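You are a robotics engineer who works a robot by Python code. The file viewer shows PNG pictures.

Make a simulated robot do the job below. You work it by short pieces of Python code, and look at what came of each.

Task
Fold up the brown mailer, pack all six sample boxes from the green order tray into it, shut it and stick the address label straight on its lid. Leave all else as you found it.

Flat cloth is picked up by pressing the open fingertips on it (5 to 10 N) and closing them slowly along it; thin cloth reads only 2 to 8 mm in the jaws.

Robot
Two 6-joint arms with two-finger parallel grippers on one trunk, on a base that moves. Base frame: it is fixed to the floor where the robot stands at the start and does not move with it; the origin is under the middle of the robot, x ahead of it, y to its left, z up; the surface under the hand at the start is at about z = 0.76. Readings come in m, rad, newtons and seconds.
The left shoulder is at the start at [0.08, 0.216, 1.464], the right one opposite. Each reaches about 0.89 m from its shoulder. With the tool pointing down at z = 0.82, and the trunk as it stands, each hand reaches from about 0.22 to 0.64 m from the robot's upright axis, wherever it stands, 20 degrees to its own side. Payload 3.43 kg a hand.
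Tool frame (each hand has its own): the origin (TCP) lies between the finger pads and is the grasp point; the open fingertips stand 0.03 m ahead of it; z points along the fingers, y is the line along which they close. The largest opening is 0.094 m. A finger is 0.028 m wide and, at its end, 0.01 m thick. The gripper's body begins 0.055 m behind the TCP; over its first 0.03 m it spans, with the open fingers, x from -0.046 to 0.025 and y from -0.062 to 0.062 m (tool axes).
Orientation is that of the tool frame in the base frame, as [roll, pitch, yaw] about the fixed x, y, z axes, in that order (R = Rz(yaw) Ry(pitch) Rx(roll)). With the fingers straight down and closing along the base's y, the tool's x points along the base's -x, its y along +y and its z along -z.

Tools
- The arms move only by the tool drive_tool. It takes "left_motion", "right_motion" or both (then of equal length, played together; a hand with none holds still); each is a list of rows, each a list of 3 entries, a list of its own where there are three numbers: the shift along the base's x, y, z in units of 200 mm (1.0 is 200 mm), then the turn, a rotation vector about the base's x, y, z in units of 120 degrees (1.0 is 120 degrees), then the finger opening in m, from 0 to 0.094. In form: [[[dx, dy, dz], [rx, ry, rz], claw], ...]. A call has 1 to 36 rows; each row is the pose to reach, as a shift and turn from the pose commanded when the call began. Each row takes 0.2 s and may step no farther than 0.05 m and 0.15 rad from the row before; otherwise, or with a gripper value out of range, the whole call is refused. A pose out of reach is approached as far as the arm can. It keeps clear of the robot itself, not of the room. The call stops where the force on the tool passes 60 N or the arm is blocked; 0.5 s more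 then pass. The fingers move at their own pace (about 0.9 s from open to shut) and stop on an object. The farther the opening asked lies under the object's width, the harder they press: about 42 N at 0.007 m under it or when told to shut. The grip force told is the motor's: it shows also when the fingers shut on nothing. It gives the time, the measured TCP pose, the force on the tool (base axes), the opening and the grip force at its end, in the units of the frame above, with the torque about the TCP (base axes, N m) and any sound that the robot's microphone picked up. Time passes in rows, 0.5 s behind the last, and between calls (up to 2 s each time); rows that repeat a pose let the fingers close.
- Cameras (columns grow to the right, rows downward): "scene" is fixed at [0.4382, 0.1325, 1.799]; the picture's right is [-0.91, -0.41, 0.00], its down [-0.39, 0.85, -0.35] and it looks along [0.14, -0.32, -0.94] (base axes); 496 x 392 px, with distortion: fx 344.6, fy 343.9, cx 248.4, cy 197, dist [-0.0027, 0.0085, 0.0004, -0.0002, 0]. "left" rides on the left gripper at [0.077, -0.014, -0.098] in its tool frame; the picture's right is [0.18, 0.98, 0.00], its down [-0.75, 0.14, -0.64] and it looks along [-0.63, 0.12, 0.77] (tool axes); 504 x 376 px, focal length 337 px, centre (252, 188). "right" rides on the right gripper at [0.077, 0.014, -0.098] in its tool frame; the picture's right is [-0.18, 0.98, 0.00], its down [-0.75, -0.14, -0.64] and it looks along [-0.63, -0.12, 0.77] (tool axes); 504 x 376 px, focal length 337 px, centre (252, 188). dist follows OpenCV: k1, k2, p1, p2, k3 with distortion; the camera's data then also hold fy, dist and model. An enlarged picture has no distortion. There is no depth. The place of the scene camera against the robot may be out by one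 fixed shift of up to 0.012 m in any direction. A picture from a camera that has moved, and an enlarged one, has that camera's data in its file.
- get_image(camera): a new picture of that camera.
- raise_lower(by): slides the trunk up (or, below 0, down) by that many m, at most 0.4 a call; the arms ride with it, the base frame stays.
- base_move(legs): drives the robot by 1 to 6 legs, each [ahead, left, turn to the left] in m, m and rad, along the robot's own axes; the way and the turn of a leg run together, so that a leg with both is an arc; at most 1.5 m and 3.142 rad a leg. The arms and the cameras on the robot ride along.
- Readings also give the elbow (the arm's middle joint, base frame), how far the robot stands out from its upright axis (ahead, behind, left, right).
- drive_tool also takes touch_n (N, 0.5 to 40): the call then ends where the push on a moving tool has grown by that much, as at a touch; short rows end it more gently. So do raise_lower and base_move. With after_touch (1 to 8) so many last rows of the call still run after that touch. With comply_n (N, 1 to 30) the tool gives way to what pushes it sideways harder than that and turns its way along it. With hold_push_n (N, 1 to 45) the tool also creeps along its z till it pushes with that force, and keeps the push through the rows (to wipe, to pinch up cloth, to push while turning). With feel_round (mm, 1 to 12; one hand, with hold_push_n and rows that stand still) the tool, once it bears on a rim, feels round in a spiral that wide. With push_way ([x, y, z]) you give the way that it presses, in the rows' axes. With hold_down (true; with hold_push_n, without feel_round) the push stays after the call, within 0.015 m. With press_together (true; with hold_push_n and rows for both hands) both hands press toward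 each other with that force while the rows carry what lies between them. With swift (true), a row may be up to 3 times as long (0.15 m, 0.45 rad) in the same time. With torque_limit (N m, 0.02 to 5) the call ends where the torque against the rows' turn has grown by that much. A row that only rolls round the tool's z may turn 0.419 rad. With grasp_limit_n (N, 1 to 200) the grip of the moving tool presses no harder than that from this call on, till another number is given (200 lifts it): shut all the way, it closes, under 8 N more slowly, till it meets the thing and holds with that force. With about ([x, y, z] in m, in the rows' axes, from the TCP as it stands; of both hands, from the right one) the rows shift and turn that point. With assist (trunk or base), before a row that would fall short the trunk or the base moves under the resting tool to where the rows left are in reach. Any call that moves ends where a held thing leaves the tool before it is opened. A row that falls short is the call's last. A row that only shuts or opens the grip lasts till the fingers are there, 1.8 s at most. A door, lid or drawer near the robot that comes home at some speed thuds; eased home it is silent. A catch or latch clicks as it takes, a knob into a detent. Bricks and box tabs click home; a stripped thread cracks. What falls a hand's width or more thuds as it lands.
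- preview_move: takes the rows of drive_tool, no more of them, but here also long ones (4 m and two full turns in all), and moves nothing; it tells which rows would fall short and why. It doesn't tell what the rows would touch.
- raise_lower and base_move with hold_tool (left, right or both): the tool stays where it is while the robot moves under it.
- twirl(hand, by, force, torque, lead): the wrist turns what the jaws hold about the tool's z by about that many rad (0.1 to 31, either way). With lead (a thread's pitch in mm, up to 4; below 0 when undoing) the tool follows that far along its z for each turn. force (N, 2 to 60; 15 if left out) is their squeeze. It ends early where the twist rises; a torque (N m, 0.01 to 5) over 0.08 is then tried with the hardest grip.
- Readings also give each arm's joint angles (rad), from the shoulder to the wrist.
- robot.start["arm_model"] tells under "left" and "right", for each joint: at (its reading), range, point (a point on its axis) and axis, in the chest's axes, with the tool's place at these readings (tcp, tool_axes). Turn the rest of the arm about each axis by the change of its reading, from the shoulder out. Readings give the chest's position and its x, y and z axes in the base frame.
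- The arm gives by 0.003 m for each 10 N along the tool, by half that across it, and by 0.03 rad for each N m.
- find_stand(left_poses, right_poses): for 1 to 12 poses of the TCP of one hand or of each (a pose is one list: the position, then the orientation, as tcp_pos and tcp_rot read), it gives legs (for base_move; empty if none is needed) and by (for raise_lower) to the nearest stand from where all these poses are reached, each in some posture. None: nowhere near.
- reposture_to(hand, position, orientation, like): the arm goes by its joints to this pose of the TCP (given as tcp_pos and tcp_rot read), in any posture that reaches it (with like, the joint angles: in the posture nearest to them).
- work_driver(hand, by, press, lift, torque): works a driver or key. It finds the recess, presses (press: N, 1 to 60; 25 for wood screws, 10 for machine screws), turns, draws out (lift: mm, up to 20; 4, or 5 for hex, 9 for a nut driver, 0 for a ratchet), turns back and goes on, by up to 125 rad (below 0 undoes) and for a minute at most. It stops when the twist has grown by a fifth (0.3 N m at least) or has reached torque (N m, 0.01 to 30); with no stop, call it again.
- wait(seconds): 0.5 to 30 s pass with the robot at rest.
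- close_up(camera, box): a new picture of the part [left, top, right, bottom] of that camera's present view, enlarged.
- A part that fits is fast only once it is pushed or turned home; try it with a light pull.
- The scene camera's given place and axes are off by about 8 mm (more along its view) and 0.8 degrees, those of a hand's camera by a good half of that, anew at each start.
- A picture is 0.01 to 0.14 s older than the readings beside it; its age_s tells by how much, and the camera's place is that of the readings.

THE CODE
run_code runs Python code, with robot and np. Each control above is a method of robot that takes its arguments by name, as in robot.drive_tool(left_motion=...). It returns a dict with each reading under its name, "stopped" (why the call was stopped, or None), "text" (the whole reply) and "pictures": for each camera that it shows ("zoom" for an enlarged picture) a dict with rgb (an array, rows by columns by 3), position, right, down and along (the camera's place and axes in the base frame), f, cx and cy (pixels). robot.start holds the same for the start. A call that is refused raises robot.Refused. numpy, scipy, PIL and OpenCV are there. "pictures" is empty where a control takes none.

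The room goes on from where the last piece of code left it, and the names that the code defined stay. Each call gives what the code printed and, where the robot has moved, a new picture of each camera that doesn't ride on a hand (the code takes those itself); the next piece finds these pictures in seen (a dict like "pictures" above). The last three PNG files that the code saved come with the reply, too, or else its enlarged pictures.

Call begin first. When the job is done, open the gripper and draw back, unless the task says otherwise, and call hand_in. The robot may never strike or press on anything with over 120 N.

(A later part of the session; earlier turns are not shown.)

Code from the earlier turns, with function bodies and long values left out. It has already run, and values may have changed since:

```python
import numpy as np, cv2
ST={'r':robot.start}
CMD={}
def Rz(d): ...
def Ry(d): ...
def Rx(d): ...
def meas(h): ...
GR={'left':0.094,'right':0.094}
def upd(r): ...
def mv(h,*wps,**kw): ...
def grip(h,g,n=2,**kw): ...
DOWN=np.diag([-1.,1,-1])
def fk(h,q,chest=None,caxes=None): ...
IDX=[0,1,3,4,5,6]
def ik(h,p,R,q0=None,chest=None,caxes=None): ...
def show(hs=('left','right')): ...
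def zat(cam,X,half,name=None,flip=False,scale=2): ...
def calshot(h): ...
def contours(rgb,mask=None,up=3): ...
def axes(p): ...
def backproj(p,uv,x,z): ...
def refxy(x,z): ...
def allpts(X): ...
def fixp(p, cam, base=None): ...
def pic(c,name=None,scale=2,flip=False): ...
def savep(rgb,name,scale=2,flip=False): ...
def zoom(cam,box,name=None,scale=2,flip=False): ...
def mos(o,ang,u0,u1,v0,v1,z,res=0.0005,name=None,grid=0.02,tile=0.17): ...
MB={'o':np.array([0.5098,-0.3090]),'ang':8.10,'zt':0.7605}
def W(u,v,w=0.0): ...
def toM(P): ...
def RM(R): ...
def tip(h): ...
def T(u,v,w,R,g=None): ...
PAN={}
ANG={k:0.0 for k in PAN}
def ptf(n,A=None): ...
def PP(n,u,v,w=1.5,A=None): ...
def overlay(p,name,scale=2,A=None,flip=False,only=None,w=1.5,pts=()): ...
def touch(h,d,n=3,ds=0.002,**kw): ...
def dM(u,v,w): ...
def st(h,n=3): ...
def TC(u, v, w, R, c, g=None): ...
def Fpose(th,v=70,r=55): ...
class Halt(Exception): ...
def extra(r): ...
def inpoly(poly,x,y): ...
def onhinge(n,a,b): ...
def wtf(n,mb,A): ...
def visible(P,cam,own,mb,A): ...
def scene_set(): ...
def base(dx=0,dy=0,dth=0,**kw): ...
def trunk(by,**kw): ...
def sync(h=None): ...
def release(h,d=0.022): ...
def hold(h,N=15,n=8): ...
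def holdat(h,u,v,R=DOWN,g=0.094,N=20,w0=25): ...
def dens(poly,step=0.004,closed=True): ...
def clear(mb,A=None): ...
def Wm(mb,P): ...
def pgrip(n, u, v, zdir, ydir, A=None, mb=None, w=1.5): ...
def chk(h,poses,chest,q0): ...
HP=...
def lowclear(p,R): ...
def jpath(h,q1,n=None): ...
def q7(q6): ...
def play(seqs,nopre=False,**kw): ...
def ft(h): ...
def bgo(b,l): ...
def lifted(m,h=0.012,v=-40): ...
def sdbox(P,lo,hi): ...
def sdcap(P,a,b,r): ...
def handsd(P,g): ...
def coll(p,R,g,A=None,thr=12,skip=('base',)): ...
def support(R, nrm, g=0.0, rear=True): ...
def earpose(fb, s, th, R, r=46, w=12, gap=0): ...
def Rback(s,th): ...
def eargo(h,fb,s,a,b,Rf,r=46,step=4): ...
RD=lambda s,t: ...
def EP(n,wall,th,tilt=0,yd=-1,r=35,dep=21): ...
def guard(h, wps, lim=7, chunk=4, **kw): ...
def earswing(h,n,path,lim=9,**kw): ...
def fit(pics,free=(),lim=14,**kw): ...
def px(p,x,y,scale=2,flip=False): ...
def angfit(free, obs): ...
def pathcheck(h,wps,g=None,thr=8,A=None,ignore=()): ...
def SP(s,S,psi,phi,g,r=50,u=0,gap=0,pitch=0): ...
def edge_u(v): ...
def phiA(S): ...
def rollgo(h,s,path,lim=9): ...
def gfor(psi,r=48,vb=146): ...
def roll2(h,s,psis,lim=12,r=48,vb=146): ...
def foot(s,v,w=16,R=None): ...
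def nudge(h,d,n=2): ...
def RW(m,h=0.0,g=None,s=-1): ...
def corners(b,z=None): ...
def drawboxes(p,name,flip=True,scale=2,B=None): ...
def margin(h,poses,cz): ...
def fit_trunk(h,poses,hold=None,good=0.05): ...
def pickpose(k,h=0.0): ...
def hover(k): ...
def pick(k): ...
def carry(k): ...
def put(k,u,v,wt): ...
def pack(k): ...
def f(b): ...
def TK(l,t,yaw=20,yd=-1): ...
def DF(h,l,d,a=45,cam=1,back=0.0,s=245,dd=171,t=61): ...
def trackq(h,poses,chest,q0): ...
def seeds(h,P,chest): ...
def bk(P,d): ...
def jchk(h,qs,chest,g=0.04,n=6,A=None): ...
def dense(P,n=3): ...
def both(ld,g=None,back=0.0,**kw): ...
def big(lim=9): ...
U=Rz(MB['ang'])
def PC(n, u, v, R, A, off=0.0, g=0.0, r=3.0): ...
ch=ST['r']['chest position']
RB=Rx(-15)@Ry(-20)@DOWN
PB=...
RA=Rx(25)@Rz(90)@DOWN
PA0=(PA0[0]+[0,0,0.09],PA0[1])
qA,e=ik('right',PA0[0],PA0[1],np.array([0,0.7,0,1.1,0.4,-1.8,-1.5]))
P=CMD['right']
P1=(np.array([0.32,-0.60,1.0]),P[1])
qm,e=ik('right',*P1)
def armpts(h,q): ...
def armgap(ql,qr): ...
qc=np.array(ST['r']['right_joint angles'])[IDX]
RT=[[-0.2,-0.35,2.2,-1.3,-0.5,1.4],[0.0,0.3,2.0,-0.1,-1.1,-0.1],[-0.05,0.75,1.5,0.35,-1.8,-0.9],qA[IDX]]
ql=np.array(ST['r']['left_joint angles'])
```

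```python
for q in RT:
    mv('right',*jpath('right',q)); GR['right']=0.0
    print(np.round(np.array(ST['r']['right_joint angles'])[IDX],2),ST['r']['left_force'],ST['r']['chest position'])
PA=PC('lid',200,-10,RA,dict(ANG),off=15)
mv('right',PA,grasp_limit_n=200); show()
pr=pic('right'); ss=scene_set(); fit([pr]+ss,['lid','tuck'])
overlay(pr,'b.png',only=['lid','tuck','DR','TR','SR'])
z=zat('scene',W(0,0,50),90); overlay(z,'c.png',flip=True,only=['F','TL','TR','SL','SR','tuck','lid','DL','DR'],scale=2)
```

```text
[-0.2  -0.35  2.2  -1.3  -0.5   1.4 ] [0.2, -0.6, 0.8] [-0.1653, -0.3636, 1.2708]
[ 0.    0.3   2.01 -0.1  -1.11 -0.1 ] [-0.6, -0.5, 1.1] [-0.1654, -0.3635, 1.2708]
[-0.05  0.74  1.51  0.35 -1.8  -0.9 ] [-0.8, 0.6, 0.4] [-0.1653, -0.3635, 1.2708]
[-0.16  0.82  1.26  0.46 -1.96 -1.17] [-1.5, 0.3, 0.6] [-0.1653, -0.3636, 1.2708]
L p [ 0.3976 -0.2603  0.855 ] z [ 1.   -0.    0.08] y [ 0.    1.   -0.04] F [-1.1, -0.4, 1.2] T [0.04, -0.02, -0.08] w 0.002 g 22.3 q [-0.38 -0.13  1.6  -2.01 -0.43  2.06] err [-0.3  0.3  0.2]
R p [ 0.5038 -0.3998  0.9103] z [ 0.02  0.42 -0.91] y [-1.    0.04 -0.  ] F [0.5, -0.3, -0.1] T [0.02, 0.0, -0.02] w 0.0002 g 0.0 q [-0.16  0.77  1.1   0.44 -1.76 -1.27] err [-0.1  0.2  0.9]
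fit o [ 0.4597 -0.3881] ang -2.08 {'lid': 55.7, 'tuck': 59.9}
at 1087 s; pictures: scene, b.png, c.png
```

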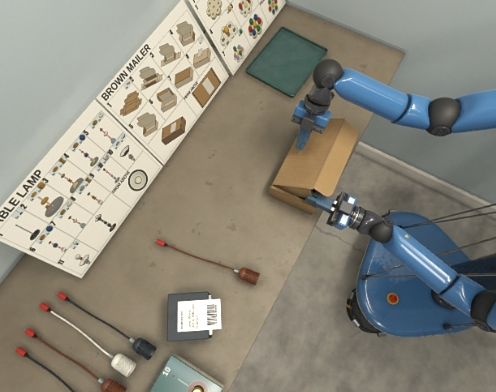

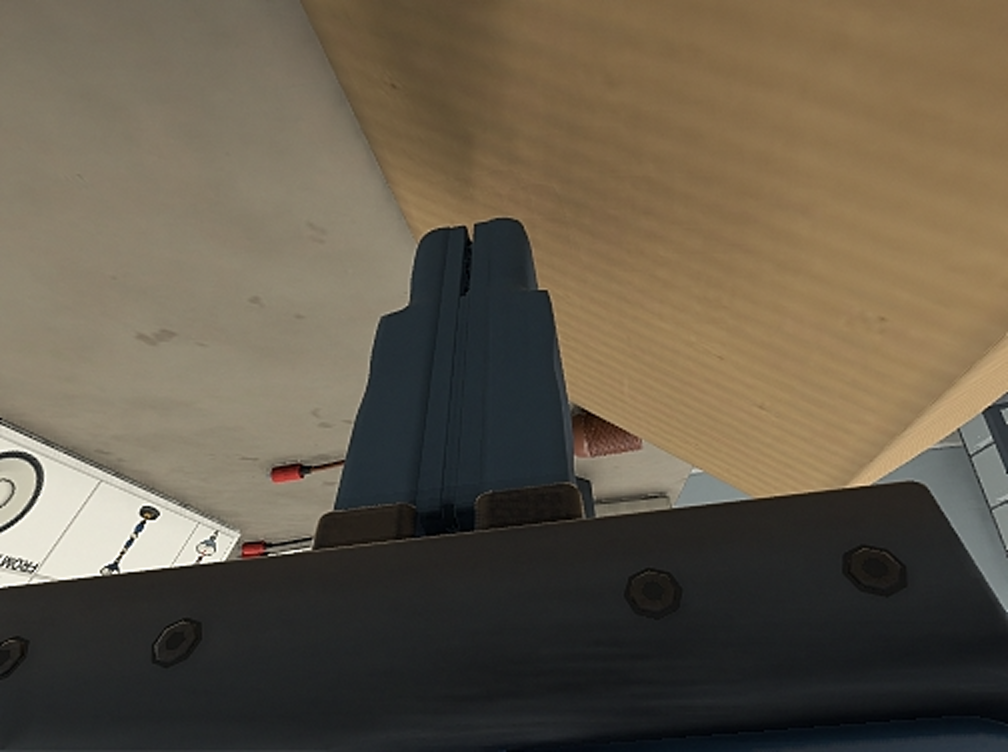

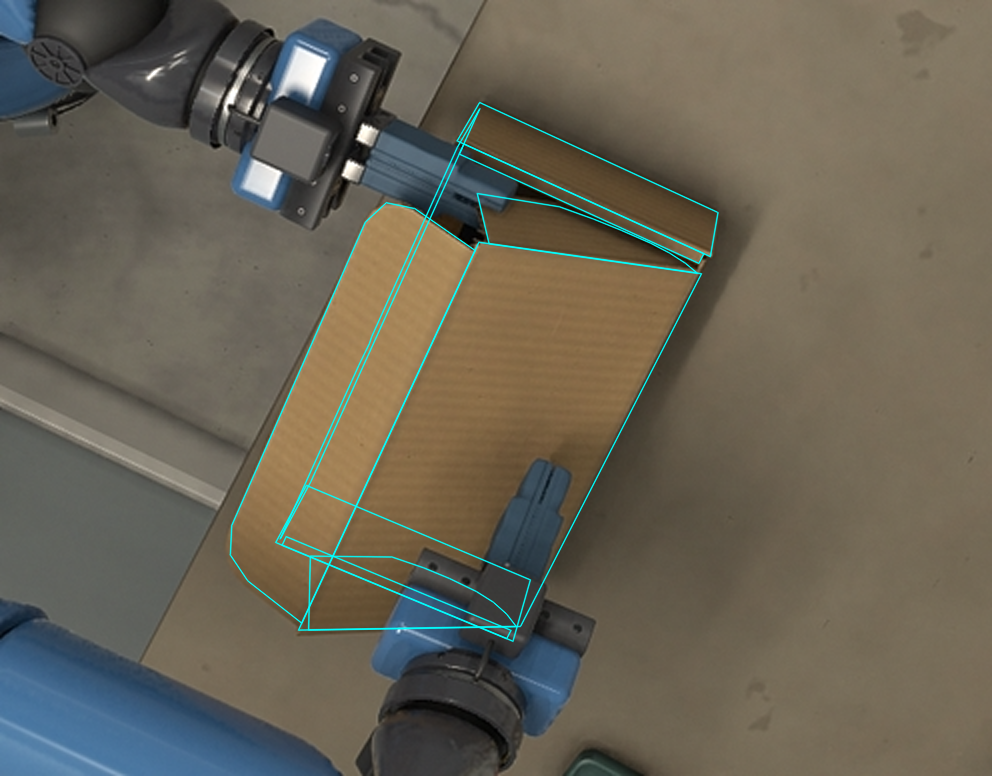

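```python
MB['o']=np.array([0.4582,-0.3878]); MB['ang']=-2.05; ANG['lid']=55.0; ANG['tuck']=61
mv('right',PC('lid',200,-10,RA,dict(ANG),off=3),ds=0.005); show()
mv('right',PC('lid',200,-10,RA,dict(ANG),off=0.5),ds=0.002); show()
grip('left',0.018,3); show()
P=CMD['left']; U=Rz(MB['ang'])
mv('left',(P[0]+U@[-0.03,0.003,0.001],P[1]),ds=0.008); show()
mv('left',(P[0]+U@[-0.085,0.01,0.004],P[1]),ds=0.015); show()
ss=scene_set(); fit(ss,['lid','tuck'])
z=zat('scene',W(0,0,50),90); overlay(z,'c.png',flip=True,only=['F','TL','TR','SL','SR','tuck','lid','DL','DR'],scale=2)
```

```text
L p [ 0.3977 -0.2603  0.855 ] z [ 1.   -0.    0.08] y [ 0.    1.   -0.04] F [-0.1, -0.3, 1.0] T [0.04, 0.0, -0.04] w 0.002 g 22.3 q [-0.38 -0.13  1.6  -2.01 -0.43  2.06] err [-0.2  0.3  0.2]
R p [ 0.4971 -0.4003  0.9001] z [ 0.02  0.42 -0.91] y [-1.    0.04 -0.  ] F [0.7, -0.3, -0.1] T [-0.02, -0.01, 0.04] w 0.0002 g 0.0 q [-0.16  0.74  1.13  0.44 -1.76 -1.27] err [-0.6  0.3  0.9]
L p [ 0.3976 -0.2603  0.855 ] z [ 1.   -0.    0.08] y [ 0.    1.   -0.04] F [-0.8, 0.1, 1.1] T [0.02, 0.0, -0.08] w 0.002 g 21.9 q [-0.38 -0.13  1.6  -2.02 -0.43  2.06] err [-0.3  0.3  0.2]
R p [ 0.4983 -0.4004  0.8984] z [ 0.02  0.42 -0.91] y [-1.    0.04 -0.01] F [1.1, 0.5, 1.5] T [0.02, -0.01, 0.01] w 0.0002 g 0.0 q [-0.16  0.74  1.13  0.44 -1.75 -1.27] err [1.9 0.2 1.5]
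L p [ 0.3978 -0.2602  0.8546] z [ 1.   -0.    0.08] y [ 0.    1.   -0.04] F [0.9, -0.3, 0.0] T [-0.01, -0.05, 0.02] w 0.0182 g 0.1 q [-0.38 -0.13  1.6  -2.02 -0.43  2.06] err [-0.1  0.3 -0.1]
R p [ 0.4981 -0.4005  0.8982] z [ 0.02  0.42 -0.91] y [-1.    0.04 -0.  ] F [2.1, 1.0, 2.9] T [0.03, 0.01, -0.04] w 0.0002 g 0.1 q [-0.16  0.74  1.13  0.44 -1.75 -1.27] err [1.7 0.1 1.3]
L p [ 0.369  -0.2561  0.8559] z [ 1.   -0.    0.09] y [ 0.    1.   -0.04] F [0.7, 0.0, 0.4] T [0.0, 0.0, -0.02] w 0.0182 g 0.1 q [-0.41 -0.22  1.68 -2.   -0.45  2.04] err [0.8 0.3 0.1]
R p [ 0.498  -0.4006  0.8982] z [ 0.02  0.42 -0.91] y [-1.    0.04 -0.  ] F [0.9, 1.5, 2.6] T [0.02, -0.05, -0.02] w 0.0002 g 0.1 q [-0.16  0.74  1.13  0.44 -1.75 -1.27] err [1.6 0.  1.3]
L p [ 0.312  -0.2474  0.8585] z [1.   0.   0.08] y [-0.    1.   -0.04] F [-0.1, 0.0, -0.2] T [0.01, 0.02, -0.03] w 0.0182 g 0.1 q [-0.48 -0.36  1.8  -1.96 -0.52  2.02] err [-1.   0.1 -0.2]
R p [ 0.498  -0.4006  0.8983] z [ 0.02  0.42 -0.91] y [-1.    0.04 -0.  ] F [1.5, 0.7, 2.7] T [0.03, -0.03, -0.01] w 0.0002 g 0.1 q [-0.16  0.74  1.13  0.44 -1.75 -1.27] err [1.6 0.  1.4]
fit o [ 0.4597 -0.3891] ang -2.16 {'lid': 56.4, 'tuck': 60.5}
at 1092 s; pictures: scene, c.png
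```

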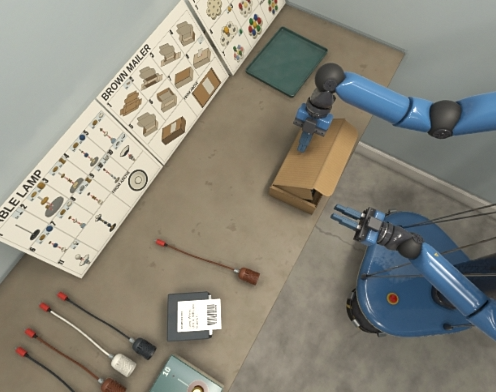

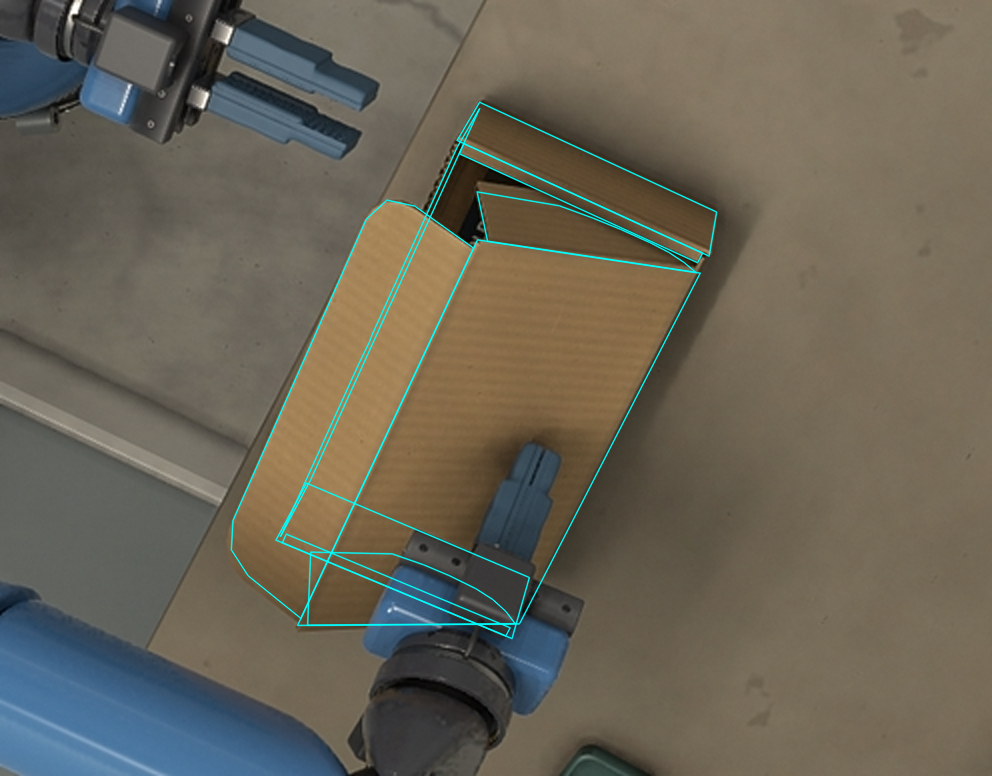

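```python
MB['o']=np.array([0.4587,-0.3885]); MB['ang']=-2.1; ANG['lid']=55.8; ANG['DL']=ANG['DR']=88
RB=Rx(-15)@Ry(-20)@DOWN
PB0=PC('tuck',326,5,RB,dict(ANG),off=35)
qB,e=ik('left',PB0[0],PB0[1],np.array([-0.44,0.3,0,1.9,0.09,-1.8,0.5])); print(np.round(qB,2),e)
qc=np.array(ST['r']['left_joint angles'])[IDX]
RT=[[-0.3,-0.33,2.2,-1.3,-0.5,1.4],[-0.25,0.15,2.15,-0.1,-1.4,0.5],qB[IDX]]
jchk('left',[qc]+RT,ST['r']['chest position'],g=0.018,n=5)
qr=np.array(ST['r']['right_joint angles'])
for a,b in zip([qc]+RT[:-1],RT):
    for k in (0.5,1): print(armgap(np.insert(np.array(a)*(1-k)+np.array(b)*k,2,0),qr))
```

```text
[-0.46  0.34  0.    2.02  0.09 -1.93  0.52] 1.1876829190609049e-10
[ 0.321 -0.231  0.887] {'tuck:tip': 26} 0.117 [-0.29 -0.18]
[ 0.328 -0.217  0.915] {'tuck:tip': 37} 0.142 [-0.29 -0.17]
[ 0.333 -0.203  0.944] {} 0.17 [-0.28 -0.15]
[ 0.336 -0.191  0.973] {} 0.198 [-0.27 -0.14]
[ 0.336 -0.179  1.002] {} 0.228 [-0.26 -0.13]
[ 0.36  -0.163  0.996] {} 0.217 [-0.26 -0.12]
[ 0.382 -0.164  0.984] {} 0.199 [-0.27 -0.12]
[ 0.4   -0.182  0.973] {} 0.183 [-0.28 -0.14]
[ 0.412 -0.214  0.969] {} 0.175 [-0.3  -0.16]
[ 0.416 -0.255  0.976] {'lid:tip': 31, 'tuck:tip': 33, 'DL:tip': 33} 0.18 [-0.31 -0.18]
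[ 0.407 -0.283  0.967] {'lid:tip': 18, 'tuck:tip': 18, 'DL:tip': 26} 0.17 [-0.33 -0.21]
[ 0.395 -0.309  0.961] {'lid:tip': 19, 'tuck:tip': 17} 0.163 [-0.36 -0.23]
[ 0.381 -0.335  0.957] {'lid:tip': 22, 'tuck:tip': 19} 0.158 [-0.38 -0.25]
[ 0.364 -0.359  0.954] {'lid:tip': 32, 'tuck:tip': 25} 0.156 [-0.4  -0.27]
[ 0.344 -0.381  0.954] {'tuck:tip': 32} 0.156 [-0.42 -0.28]
[0.228 0.306 0.217 0.185]
[0.228 0.306 0.227 0.212]
[0.201 0.252 0.209 0.177]
[0.192 0.229 0.154 0.11 ]
[0.149 0.199 0.1   0.056]
[0.111 0.181 0.047 0.079]
at 1092 s; pictures: none, as the robot has not moved
```

```python
RT[1]=[-0.28,0.2,2.2,-0.1,-1.5,0.5]
jchk('left',RT,ST['r']['chest position'],g=0.0,n=3)
for q in RT:
    mv('left',*jpath('left',q),grasp_limit_n=200); GR['left']=0.0
show()
pl=pic('left'); ss=scene_set(); fit([pl]+ss,['lid','tuck'])
overlay(pl,'a.png',only=['lid','tuck','F','TL','TR'],flip=True)
z=zat('scene',W(0,0,50),90); overlay(z,'c.png',flip=True,only=['F','TL','TR','SL','SR','tuck','lid','DL','DR'],scale=2)
```

```text
[ 0.376 -0.163  0.999] {} 0.215 [-0.27 -0.12]
[ 0.405 -0.198  0.991] {} 0.199 [-0.29 -0.15]
[ 0.41  -0.269  1.006] {} 0.21 [-0.32 -0.2 ]
[ 0.395 -0.31   0.984] {'lid:tip': 39, 'tuck:tip': 39} 0.186 [-0.36 -0.23]
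[ 0.372 -0.347  0.966] {'lid:tip': 36, 'tuck:tip': 34} 0.168 [-0.39 -0.26]
[ 0.344 -0.381  0.954] {'tuck:tip': 34} 0.156 [-0.42 -0.28]
L p [ 0.3442 -0.3799  0.9567] z [ 0.34 -0.25 -0.91] y [ 0.04  0.97 -0.26] F [0.6, 0.6, 0.8] T [0.03, -0.01, -0.01] w 0.0001 g 32.5 q [-0.47  0.34  2.03  0.08 -1.94  0.52] err [-0.3  0.6  1.9]
R p [ 0.498  -0.4007  0.8983] z [ 0.02  0.42 -0.91] y [-1.    0.04 -0.  ] F [0.2, 0.3, 2.5] T [0.04, 0.03, 0.03] w 0.0002 g 0.1 q [-0.16  0.74  1.13  0.44 -1.75 -1.27] err [ 1.6 -0.1  1.4]
fit o [ 0.4598 -0.3871] ang -2.04 {'lid': 54.5, 'tuck': 56.9}
at 1100 s; pictures: scene, a.png, c.png
```

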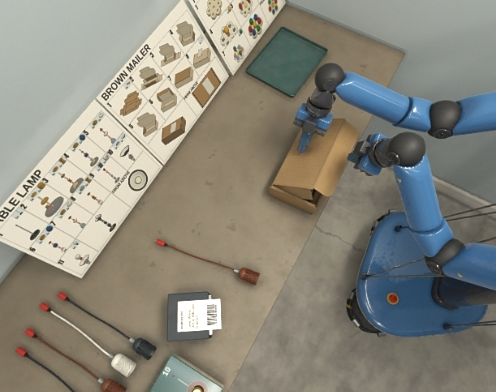

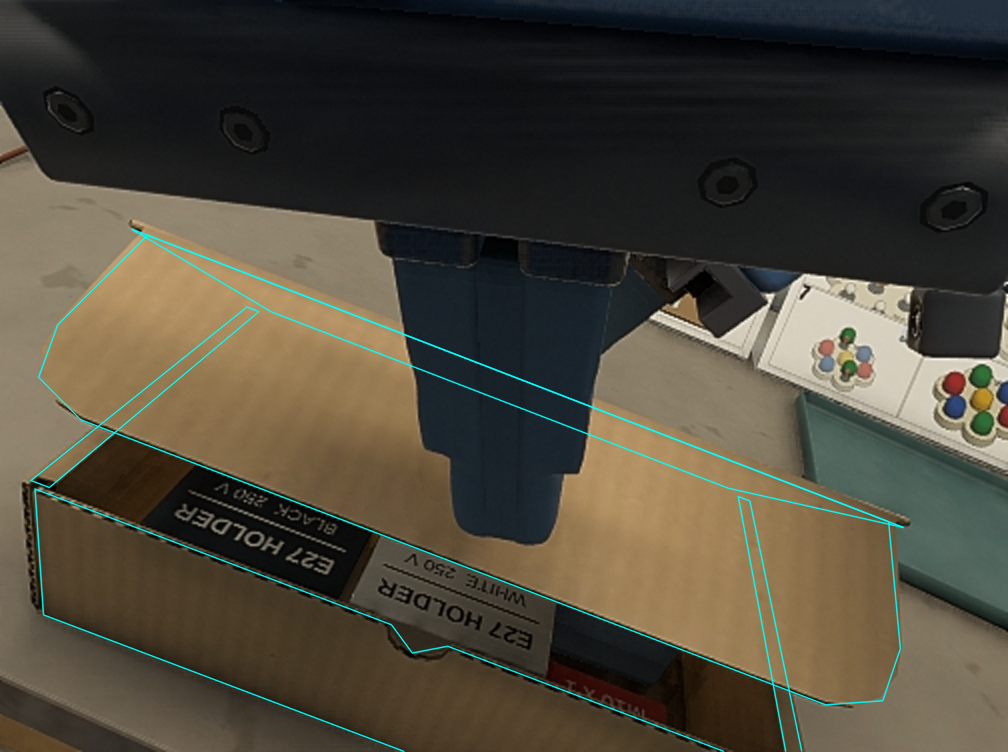

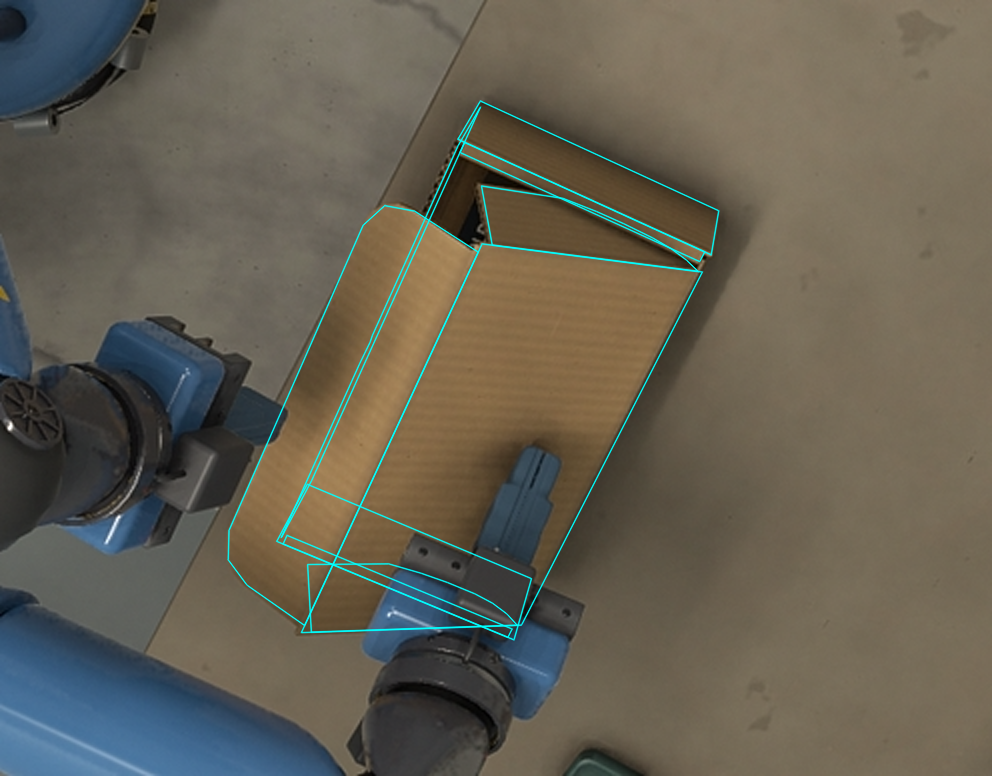

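```python
MB['o']=np.array([0.4587,-0.388]); MB['ang']=-2.05; ANG['lid']=55.0; ANG['tuck']=59
mv('left',PC('tuck',326,5,RB,dict(ANG),off=8),ds=0.01); mv('left',PC('tuck',326,5,RB,dict(ANG),off=1),ds=0.003); show()
def AB(lt,c=326,**kw):
    seqs={'right':[PC('lid',200,-10,RA,dict(ANG,lid=l,tuck=t),off=0.5) for l,t in lt],'left':[PC('tuck',c,5,RB,dict(ANG,lid=l,tuck=t)) for l,t in lt]}
    r=play(seqs,**kw); Z=Rz(MB['ang']); ANG['lid'],ANG['tuck']=lt[-1]
    print(np.round(lt[-1],1),'L',np.round(np.array(r['left_force'])@Z,1),'R',np.round(np.array(r['right_force'])@Z,1),extra(r)); return r
P=[(55,59),(56,72),(57.5,84),(59,93)]
for a,b in zip(P[:-1],P[1:]): AB(dense([a,b],5)); big(10)
pl=pic('left'); overlay(pl,'a.png',only=['lid','tuck','F','TL','TR'],flip=True)
z=zat('scene',W(0,0,50),90); overlay(z,'c.png',flip=True,only=['F','TL','TR','SL','SR','tuck','lid','DL','DR'],scale=2)
```

```text
L p [ 0.3604 -0.3808  0.9272] z [ 0.34 -0.25 -0.91] y [ 0.03  0.97 -0.25] F [-0.2, 1.5, 0.2] T [0.02, -0.02, 0.01] w 0.0001 g 33.0 q [-0.45  0.32  1.94  0.08 -1.84  0.5 ] err [ 0.5 -0.2  0.2]
R p [ 0.498  -0.4007  0.8982] z [ 0.02  0.42 -0.91] y [-1.    0.04 -0.  ] F [1.1, 0.3, 2.3] T [0.05, 0.0, -0.02] w 0.0002 g 0.0 q [-0.16  0.74  1.13  0.44 -1.75 -1.27] err [ 1.6 -0.1  1.3]
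[56. 72.] L [-1.4  0.7  1.5] R [ 0.1 -1.1  0.2] []
[57.5 84. ] L [-2.8  1.7  2.5] R [ 0.5 -0.3  0.4] []
[59. 93.] L [-3.6  0.9  1.8] R [ 1.  -0.5  0.9] []
at 1106 s; pictures: scene, a.png, c.png
```

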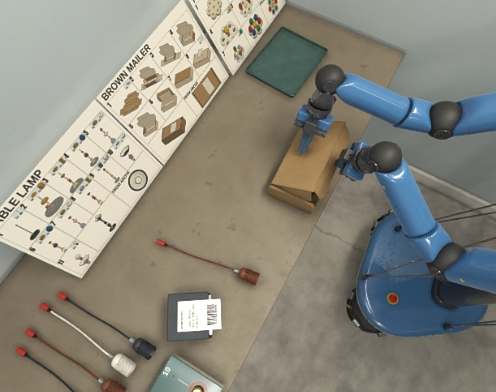

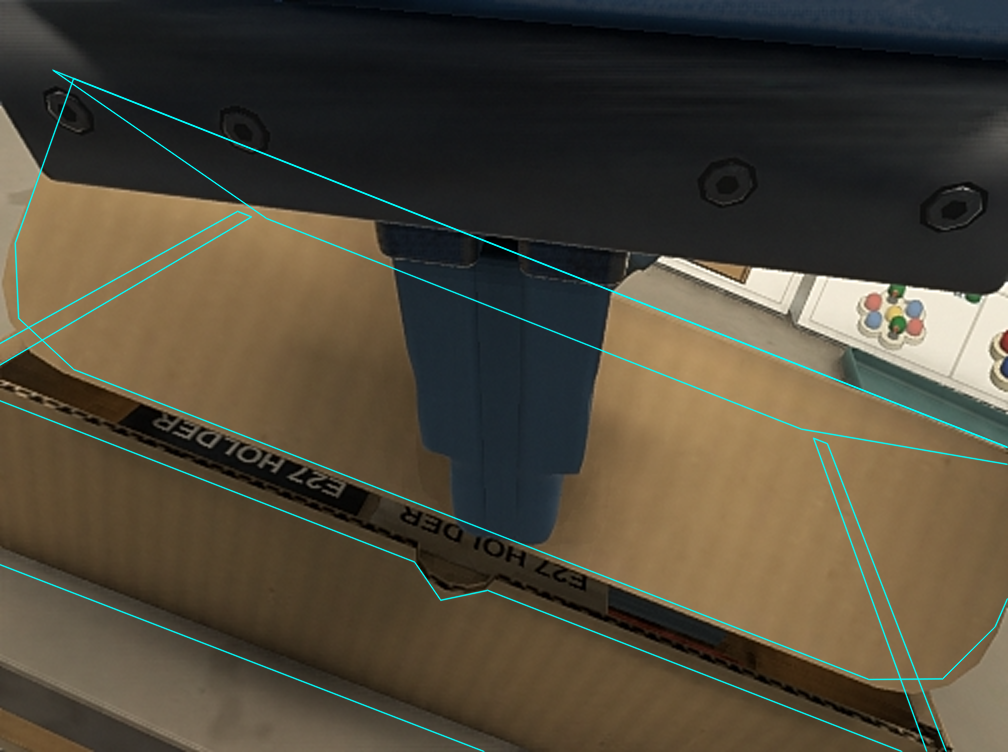

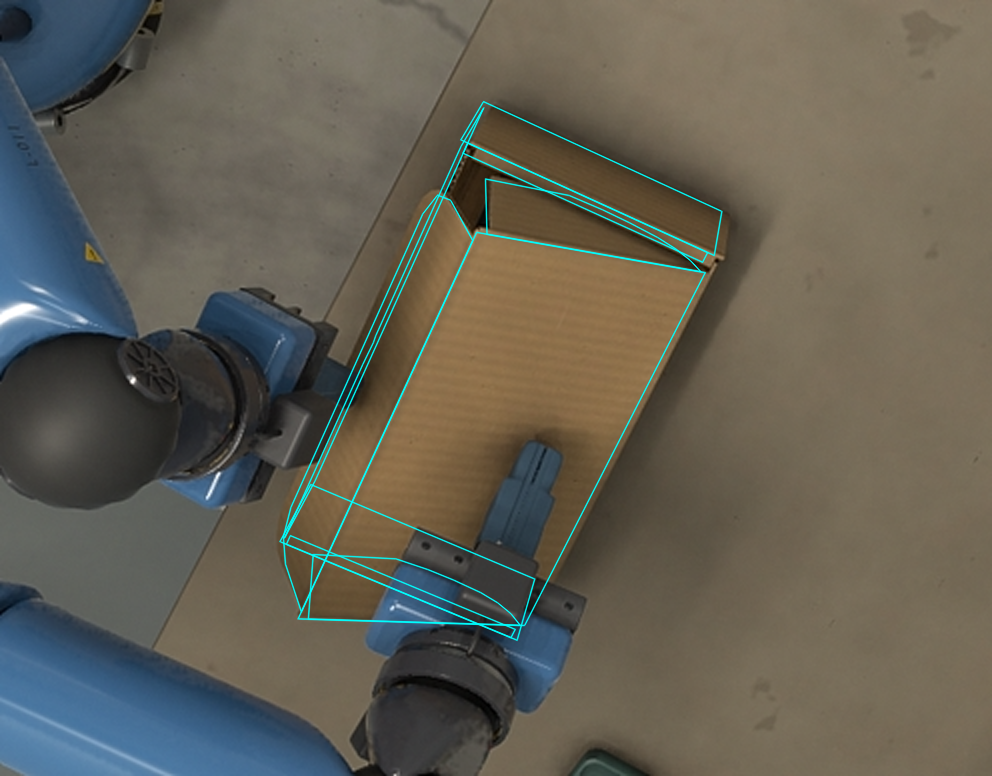

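```python
ANG['F']=88.3; MB['o']=MB['o']+[0.004,0]; ANG['tuck']=85
ss=scene_set(); fit([pl]+ss,['lid','tuck','F'])
overlay(pl,'a.png',only=['lid','tuck','F','TL','TR'],flip=True)
z=zat('scene',W(0,130,50),45); overlay(z,'c.png',flip=True,only=['F','TL','TR','SL','SR','tuck','lid','DL','DR','B'],scale=2)
def state():
    A=ANG; tp=PP('tuck',348.5,0,0); fw=PP('F',PAN['F'][3][0][0] if 0 else min(x for x,y in PAN['F'][3]),50,3)
    print('tuck tip outer',np.round(tp,1),'F top inner',np.round(fw,1))
    for h,n in (('left','tuck'),('right','lid')):
        p,R=meas(h); Rm=Rz(-MB['ang'])@R; Rp,t=ptf(n); d=Rm.T@Rp[:,2]; r=3
        c=np.array([(14-r)*np.clip(d[0]/0.06,-1,1),(10-r)*np.clip(d[1]/0.06,-1,1),-r])+r*d
        X=toM(tip(h))+Rm@c; print(h,'contact flat',np.round(Rp.T@(X-t),1),'M',np.round(X,1))
state()
```

```text
fit o [ 0.4639 -0.3876] ang -1.95 {'lid': 60.4, 'tuck': 84.4, 'F': 90.9}
tuck tip outer [-86.5   0.   93.7] F top inner [-71.5  50.   69.5]
left contact flat [326.1   4.3  -0.1] M [-73.3   4.3 111.8]
right contact flat [204.1 -10.5  -0.1] M [ 22.9 -10.5 102.7]
at 1106 s; pictures: a.png, c.png
```

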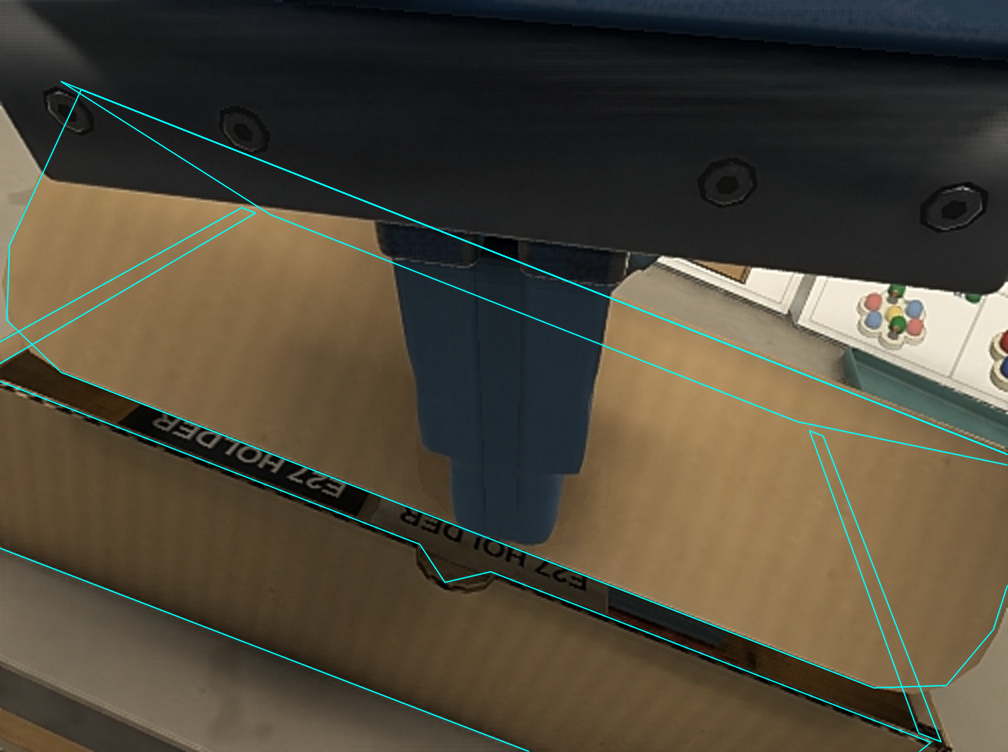

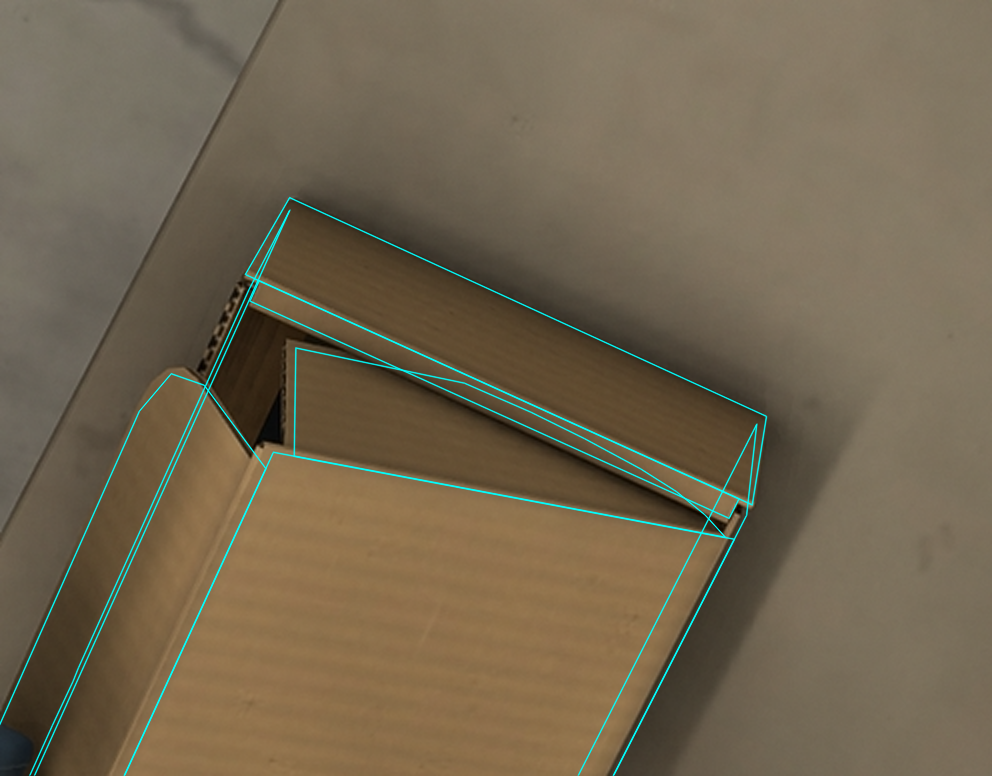

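```python
def step(dL,dR,n=3,**kw):
    U=Rz(MB['ang']); seqs={}
    for h,d in (('left',dL),('right',dR)):
        p,R=CMD[h]; seqs[h]=[(p+U@np.array(d,float)/1000*min(k/n,1),R,GR[h]) for k in range(1,n+3)]
    r=play(seqs,**kw); print('L',np.round(toM(tip('left')),1),np.round(np.array(r['left_force'])@U,1),'R',np.round(toM(tip('right')),1),np.round(np.array(r['right_force'])@U,1),extra(r)); return r
step([3,0,-0.5],[-0.5,0,-1.2]); big(14)
step([3,0,-0.5],[-0.3,0,-0.5]); big(14)
step([3,0,-0.5],[0,0,0]); big(14)
ANG['tuck']=97; ANG['lid']=61.5
pl=pic('left'); ss=scene_set(); fit([pl]+ss,['lid','tuck','F']); state()
overlay(pl,'a.png',only=['lid','tuck','F','TL','TR'],flip=True)
z=zat('scene',W(0,130,50),45); overlay(z,'c.png',flip=True,only=['F','TL','TR','SL','SR','tuck','lid','DL','DR','B'],scale=2)
```

```text
L [-82.8  -3.1 108.7] [-4.6 -0.1  0.9] R [ 31.4   0.6 106.8] [3.4 1.9 3.4] []
L [-80.4  -3.2 108. ] [-6.3  0.9  0.7] R [ 31.6   0.5 106.9] [4.5 1.1 3.3] []
L [-76.2  -5.1 108.5] [-5.4 -1.3  0.3] R [ 31.6   0.5 107. ] [3.2 0.6 2.3] []
fit o [ 0.4642 -0.3881] ang -2.35 {'lid': 60.7, 'tuck': 97.9, 'F': 91.8}
tuck tip outer [-74.    0.   85.4] F top inner [-70.4  50.   69.4]
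left contact flat [320.5   3.4  -1.3] M [-64.5   3.4 111.8]
right contact flat [204.1 -10.1  -0.2] M [ 22.7 -10.1 102.5]
at 1109 s; pictures: scene, a.png, c.png
```

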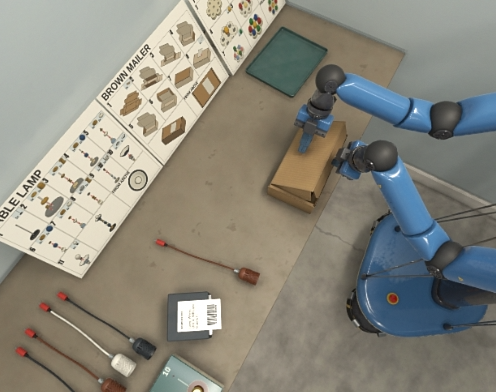

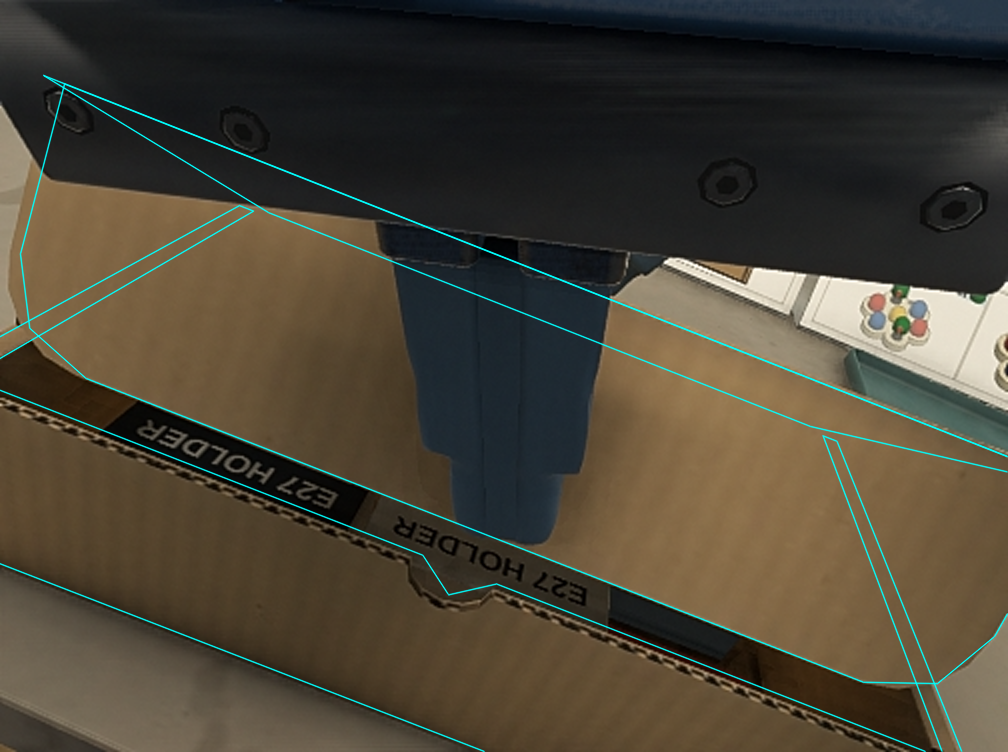

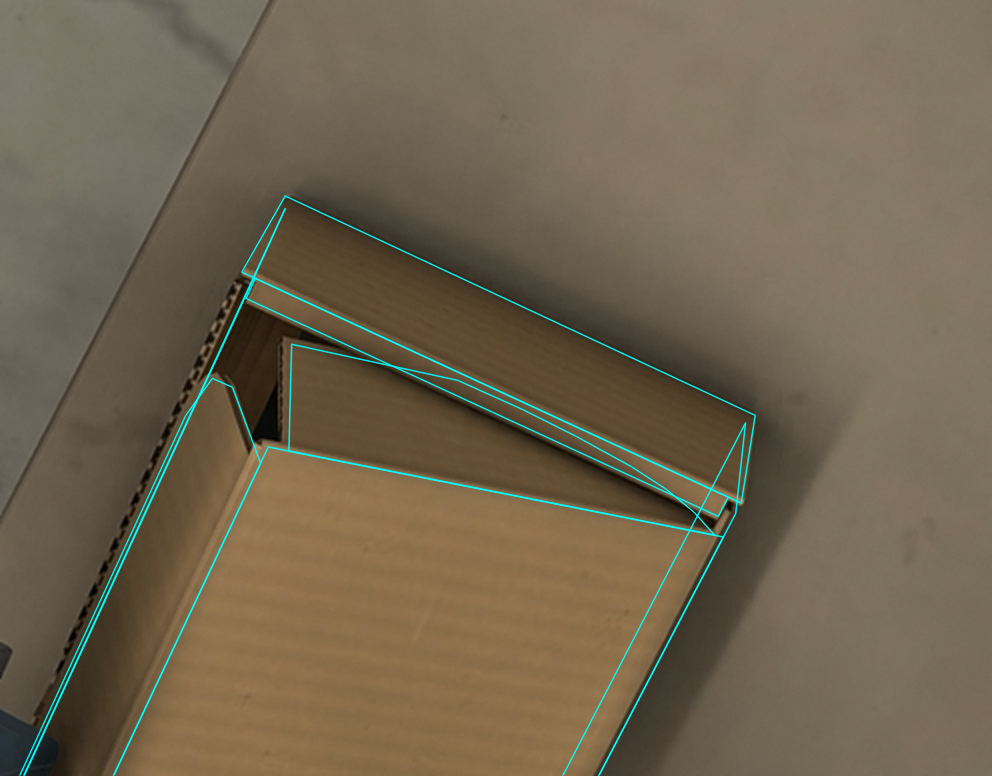

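```python
def pts(l,t):
    A=dict(ANG,lid=l,tuck=t); return PP('tuck',320.5,0,0,A),PP('lid',204,0,0,A),PP('tuck',348.5,0,0,A)
P=[(60.7,97.9),(61.7,100.8),(64,101.3),(66,101.5),(68,101.3),(70.5,100.8)]
for a,b in zip(P[:-1],P[1:]):
    x,y=pts(*a),pts(*b); print(b,'tip',np.round(y[2],1),end=' ')
    step(y[0]-x[0],y[1]-x[1],n=4); ANG['lid'],ANG['tuck']=b; big(13)
    if b[0]==64:
        pl=pic('left'); overlay(pl,'b.png',only=[],flip=True)
pl=pic('left'); overlay(pl,'a.png',only=['lid','tuck','F'],flip=True)
z=zat('scene',W(0,0,50),80); overlay(z,'c.png',flip=True,only=[],scale=2.4)
```

```text
(61.7, 100.8) tip [-71.3   0.   81.7] L [-76.7  -4.  104.3] [-4.5  0.5  1.2] R [ 30.3   1.2 105.6] [1.7 1.8 3.4] []
(64, 101.3) tip [-71.2   0.   75.7] L [-76.6  -3.   97.6] [-4.9  0.8  0.7] R [ 29.1   2.2 105.3] [1.9 0.6 2.5] []
(66, 101.5) tip [-71.1   0.   70.5] L [-77.5  -4.2  93.4] [-4.5 -0.7  1. ] R [ 29.4   0.8 102.6] [2.9 0.1 3.3] []
(68, 101.3) tip [-71.3   0.   65.4] L [-79.1  -3.3  88.8] [-4.1  0.4  0.9] R [ 27.7   1.1 100.1] [1.7 0.6 3.8] []
(70.5, 100.8) tip [-71.5   0.   59.1] L [-80.2  -2.7  83.6] [-4.  -0.3  0.4] R [26.   2.5 96.8] [ 1.8 -1.1  2.5] []
at 1116 s; pictures: scene, b.png, a.png, c.png
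```

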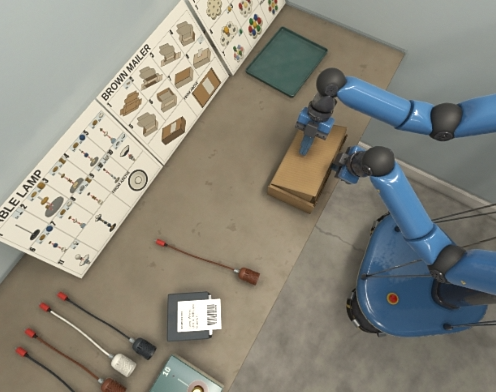

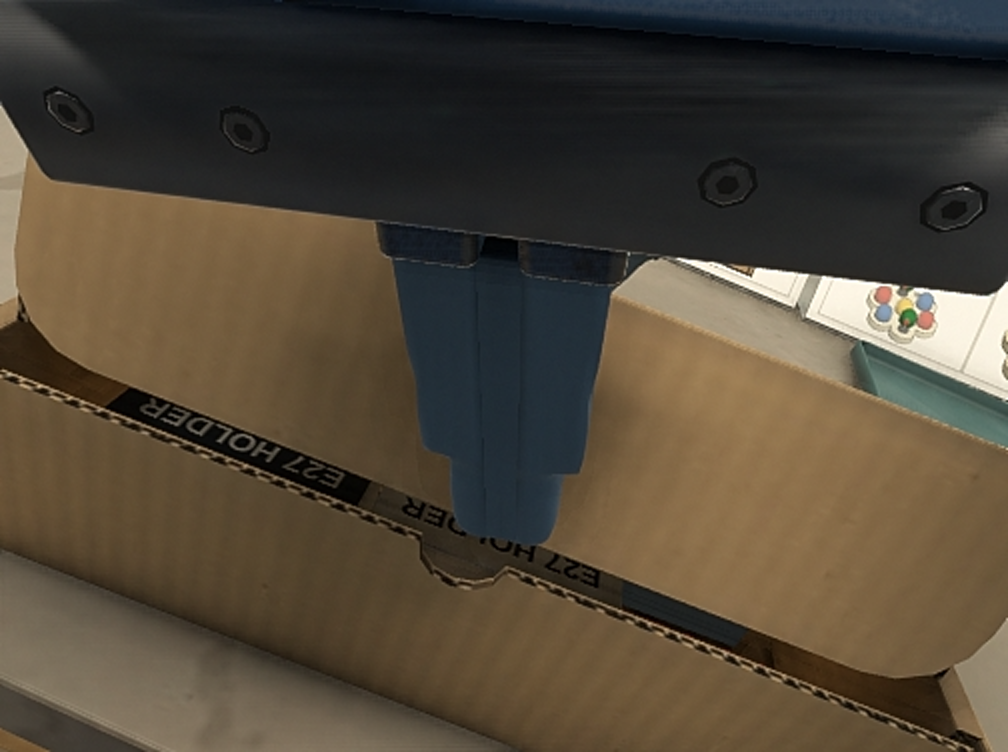

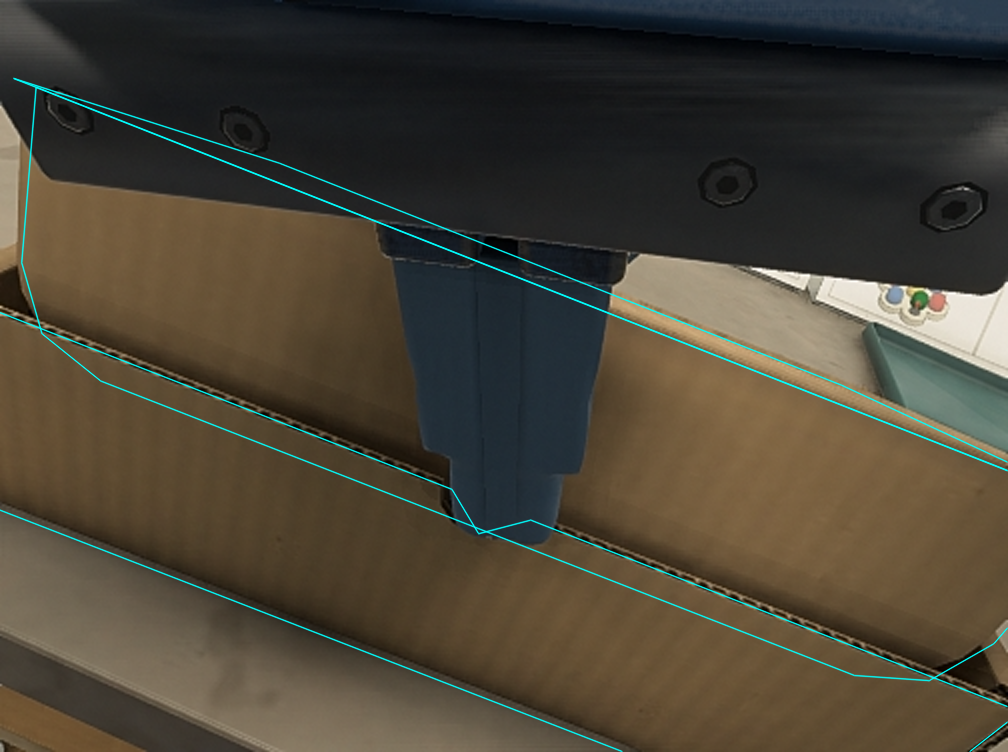

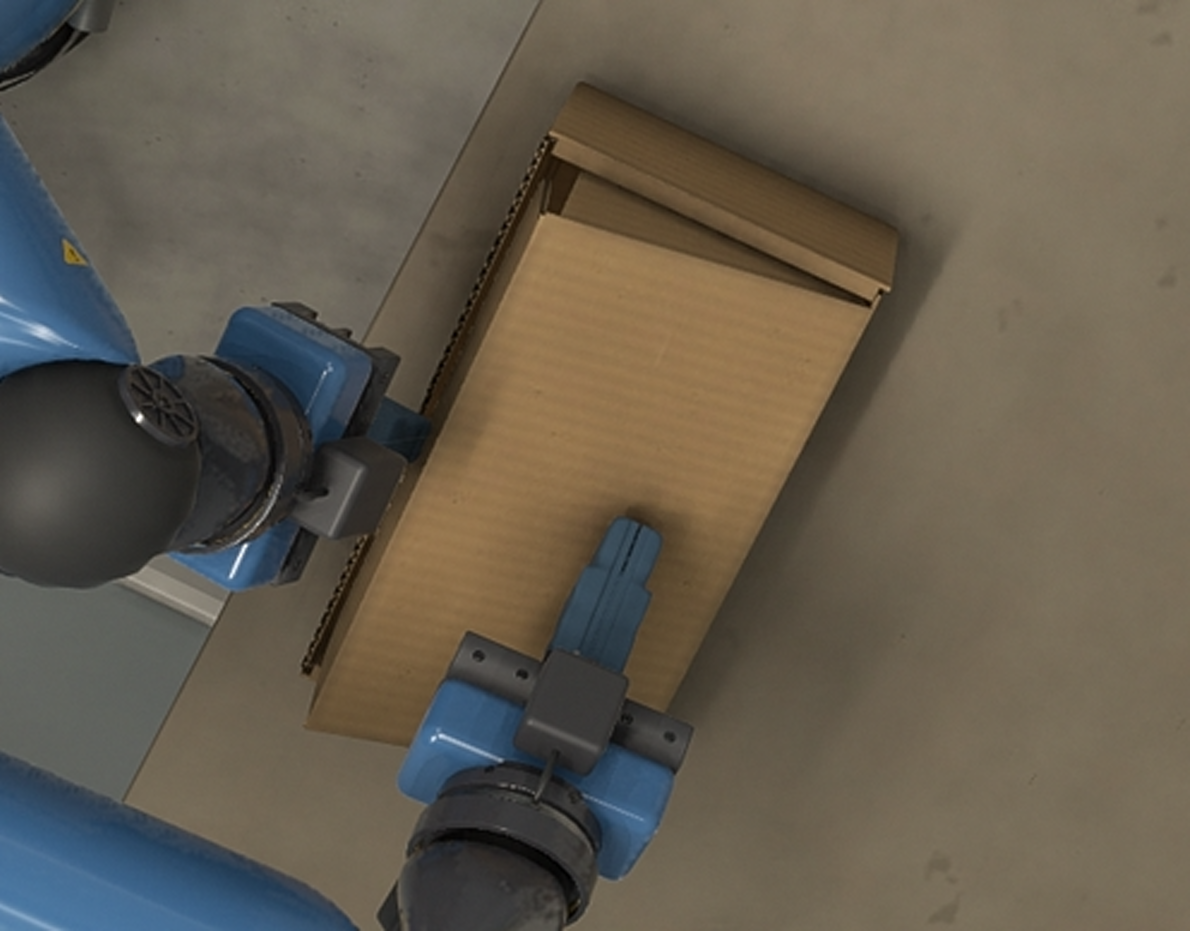

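```python
step([-6,0,1],[0,0,0]); step([-30,0,10],[0,0,0])
P=[(70.5,100),(75,100),(80,97),(84,95),(87,93)]
for a,b in zip(P[:-1],P[1:]):
    x,y=pts(*a),pts(*b); print(b,end=' ')
    step([0,0,0],y[1]-x[1],n=4); ANG['lid'],ANG['tuck']=b; big(16)
pl=pic('left'); overlay(pl,'a.png',only=[],flip=True)
z=zat('scene',W(0,0,50),80); overlay(z,'c.png',flip=True,only=[],scale=2.4)
```

```text
L [-85.6  -3.2  83.2] [ 0.4 -1.1  0.5] R [25.9  2.5 96.6] [ 1.7 -1.   5. ] []
L [-116.9   -3.3   94.9] [0.2 0.7 1.1] R [25.9  2.5 96.6] [ 1.1 -1.9  4.1] []
(75, 100) L [-116.7   -3.4   94.9] [ 0.2 -0.1  0.6] R [25.4  1.6 93.8] [ 2.1 -0.1  6.6] []
(80, 97) L [-116.7   -3.2   95. ] [-0.3  0.9  0.3] R [23.8  1.  87.1] [0.8 1.2 4.5] []
(84, 95) L [-116.8   -3.2   95. ] [-0.2 -0.   0. ] R [22.9  1.  83.2] [1.7 1.3 4.3] []
(87, 93) L [-116.8   -3.2   95. ] [-0.   0.2 -0.1] R [22.3  1.4 81.2] [1.1 0.6 5.5] []
at 1123 s; pictures: scene, a.png, c.png
```

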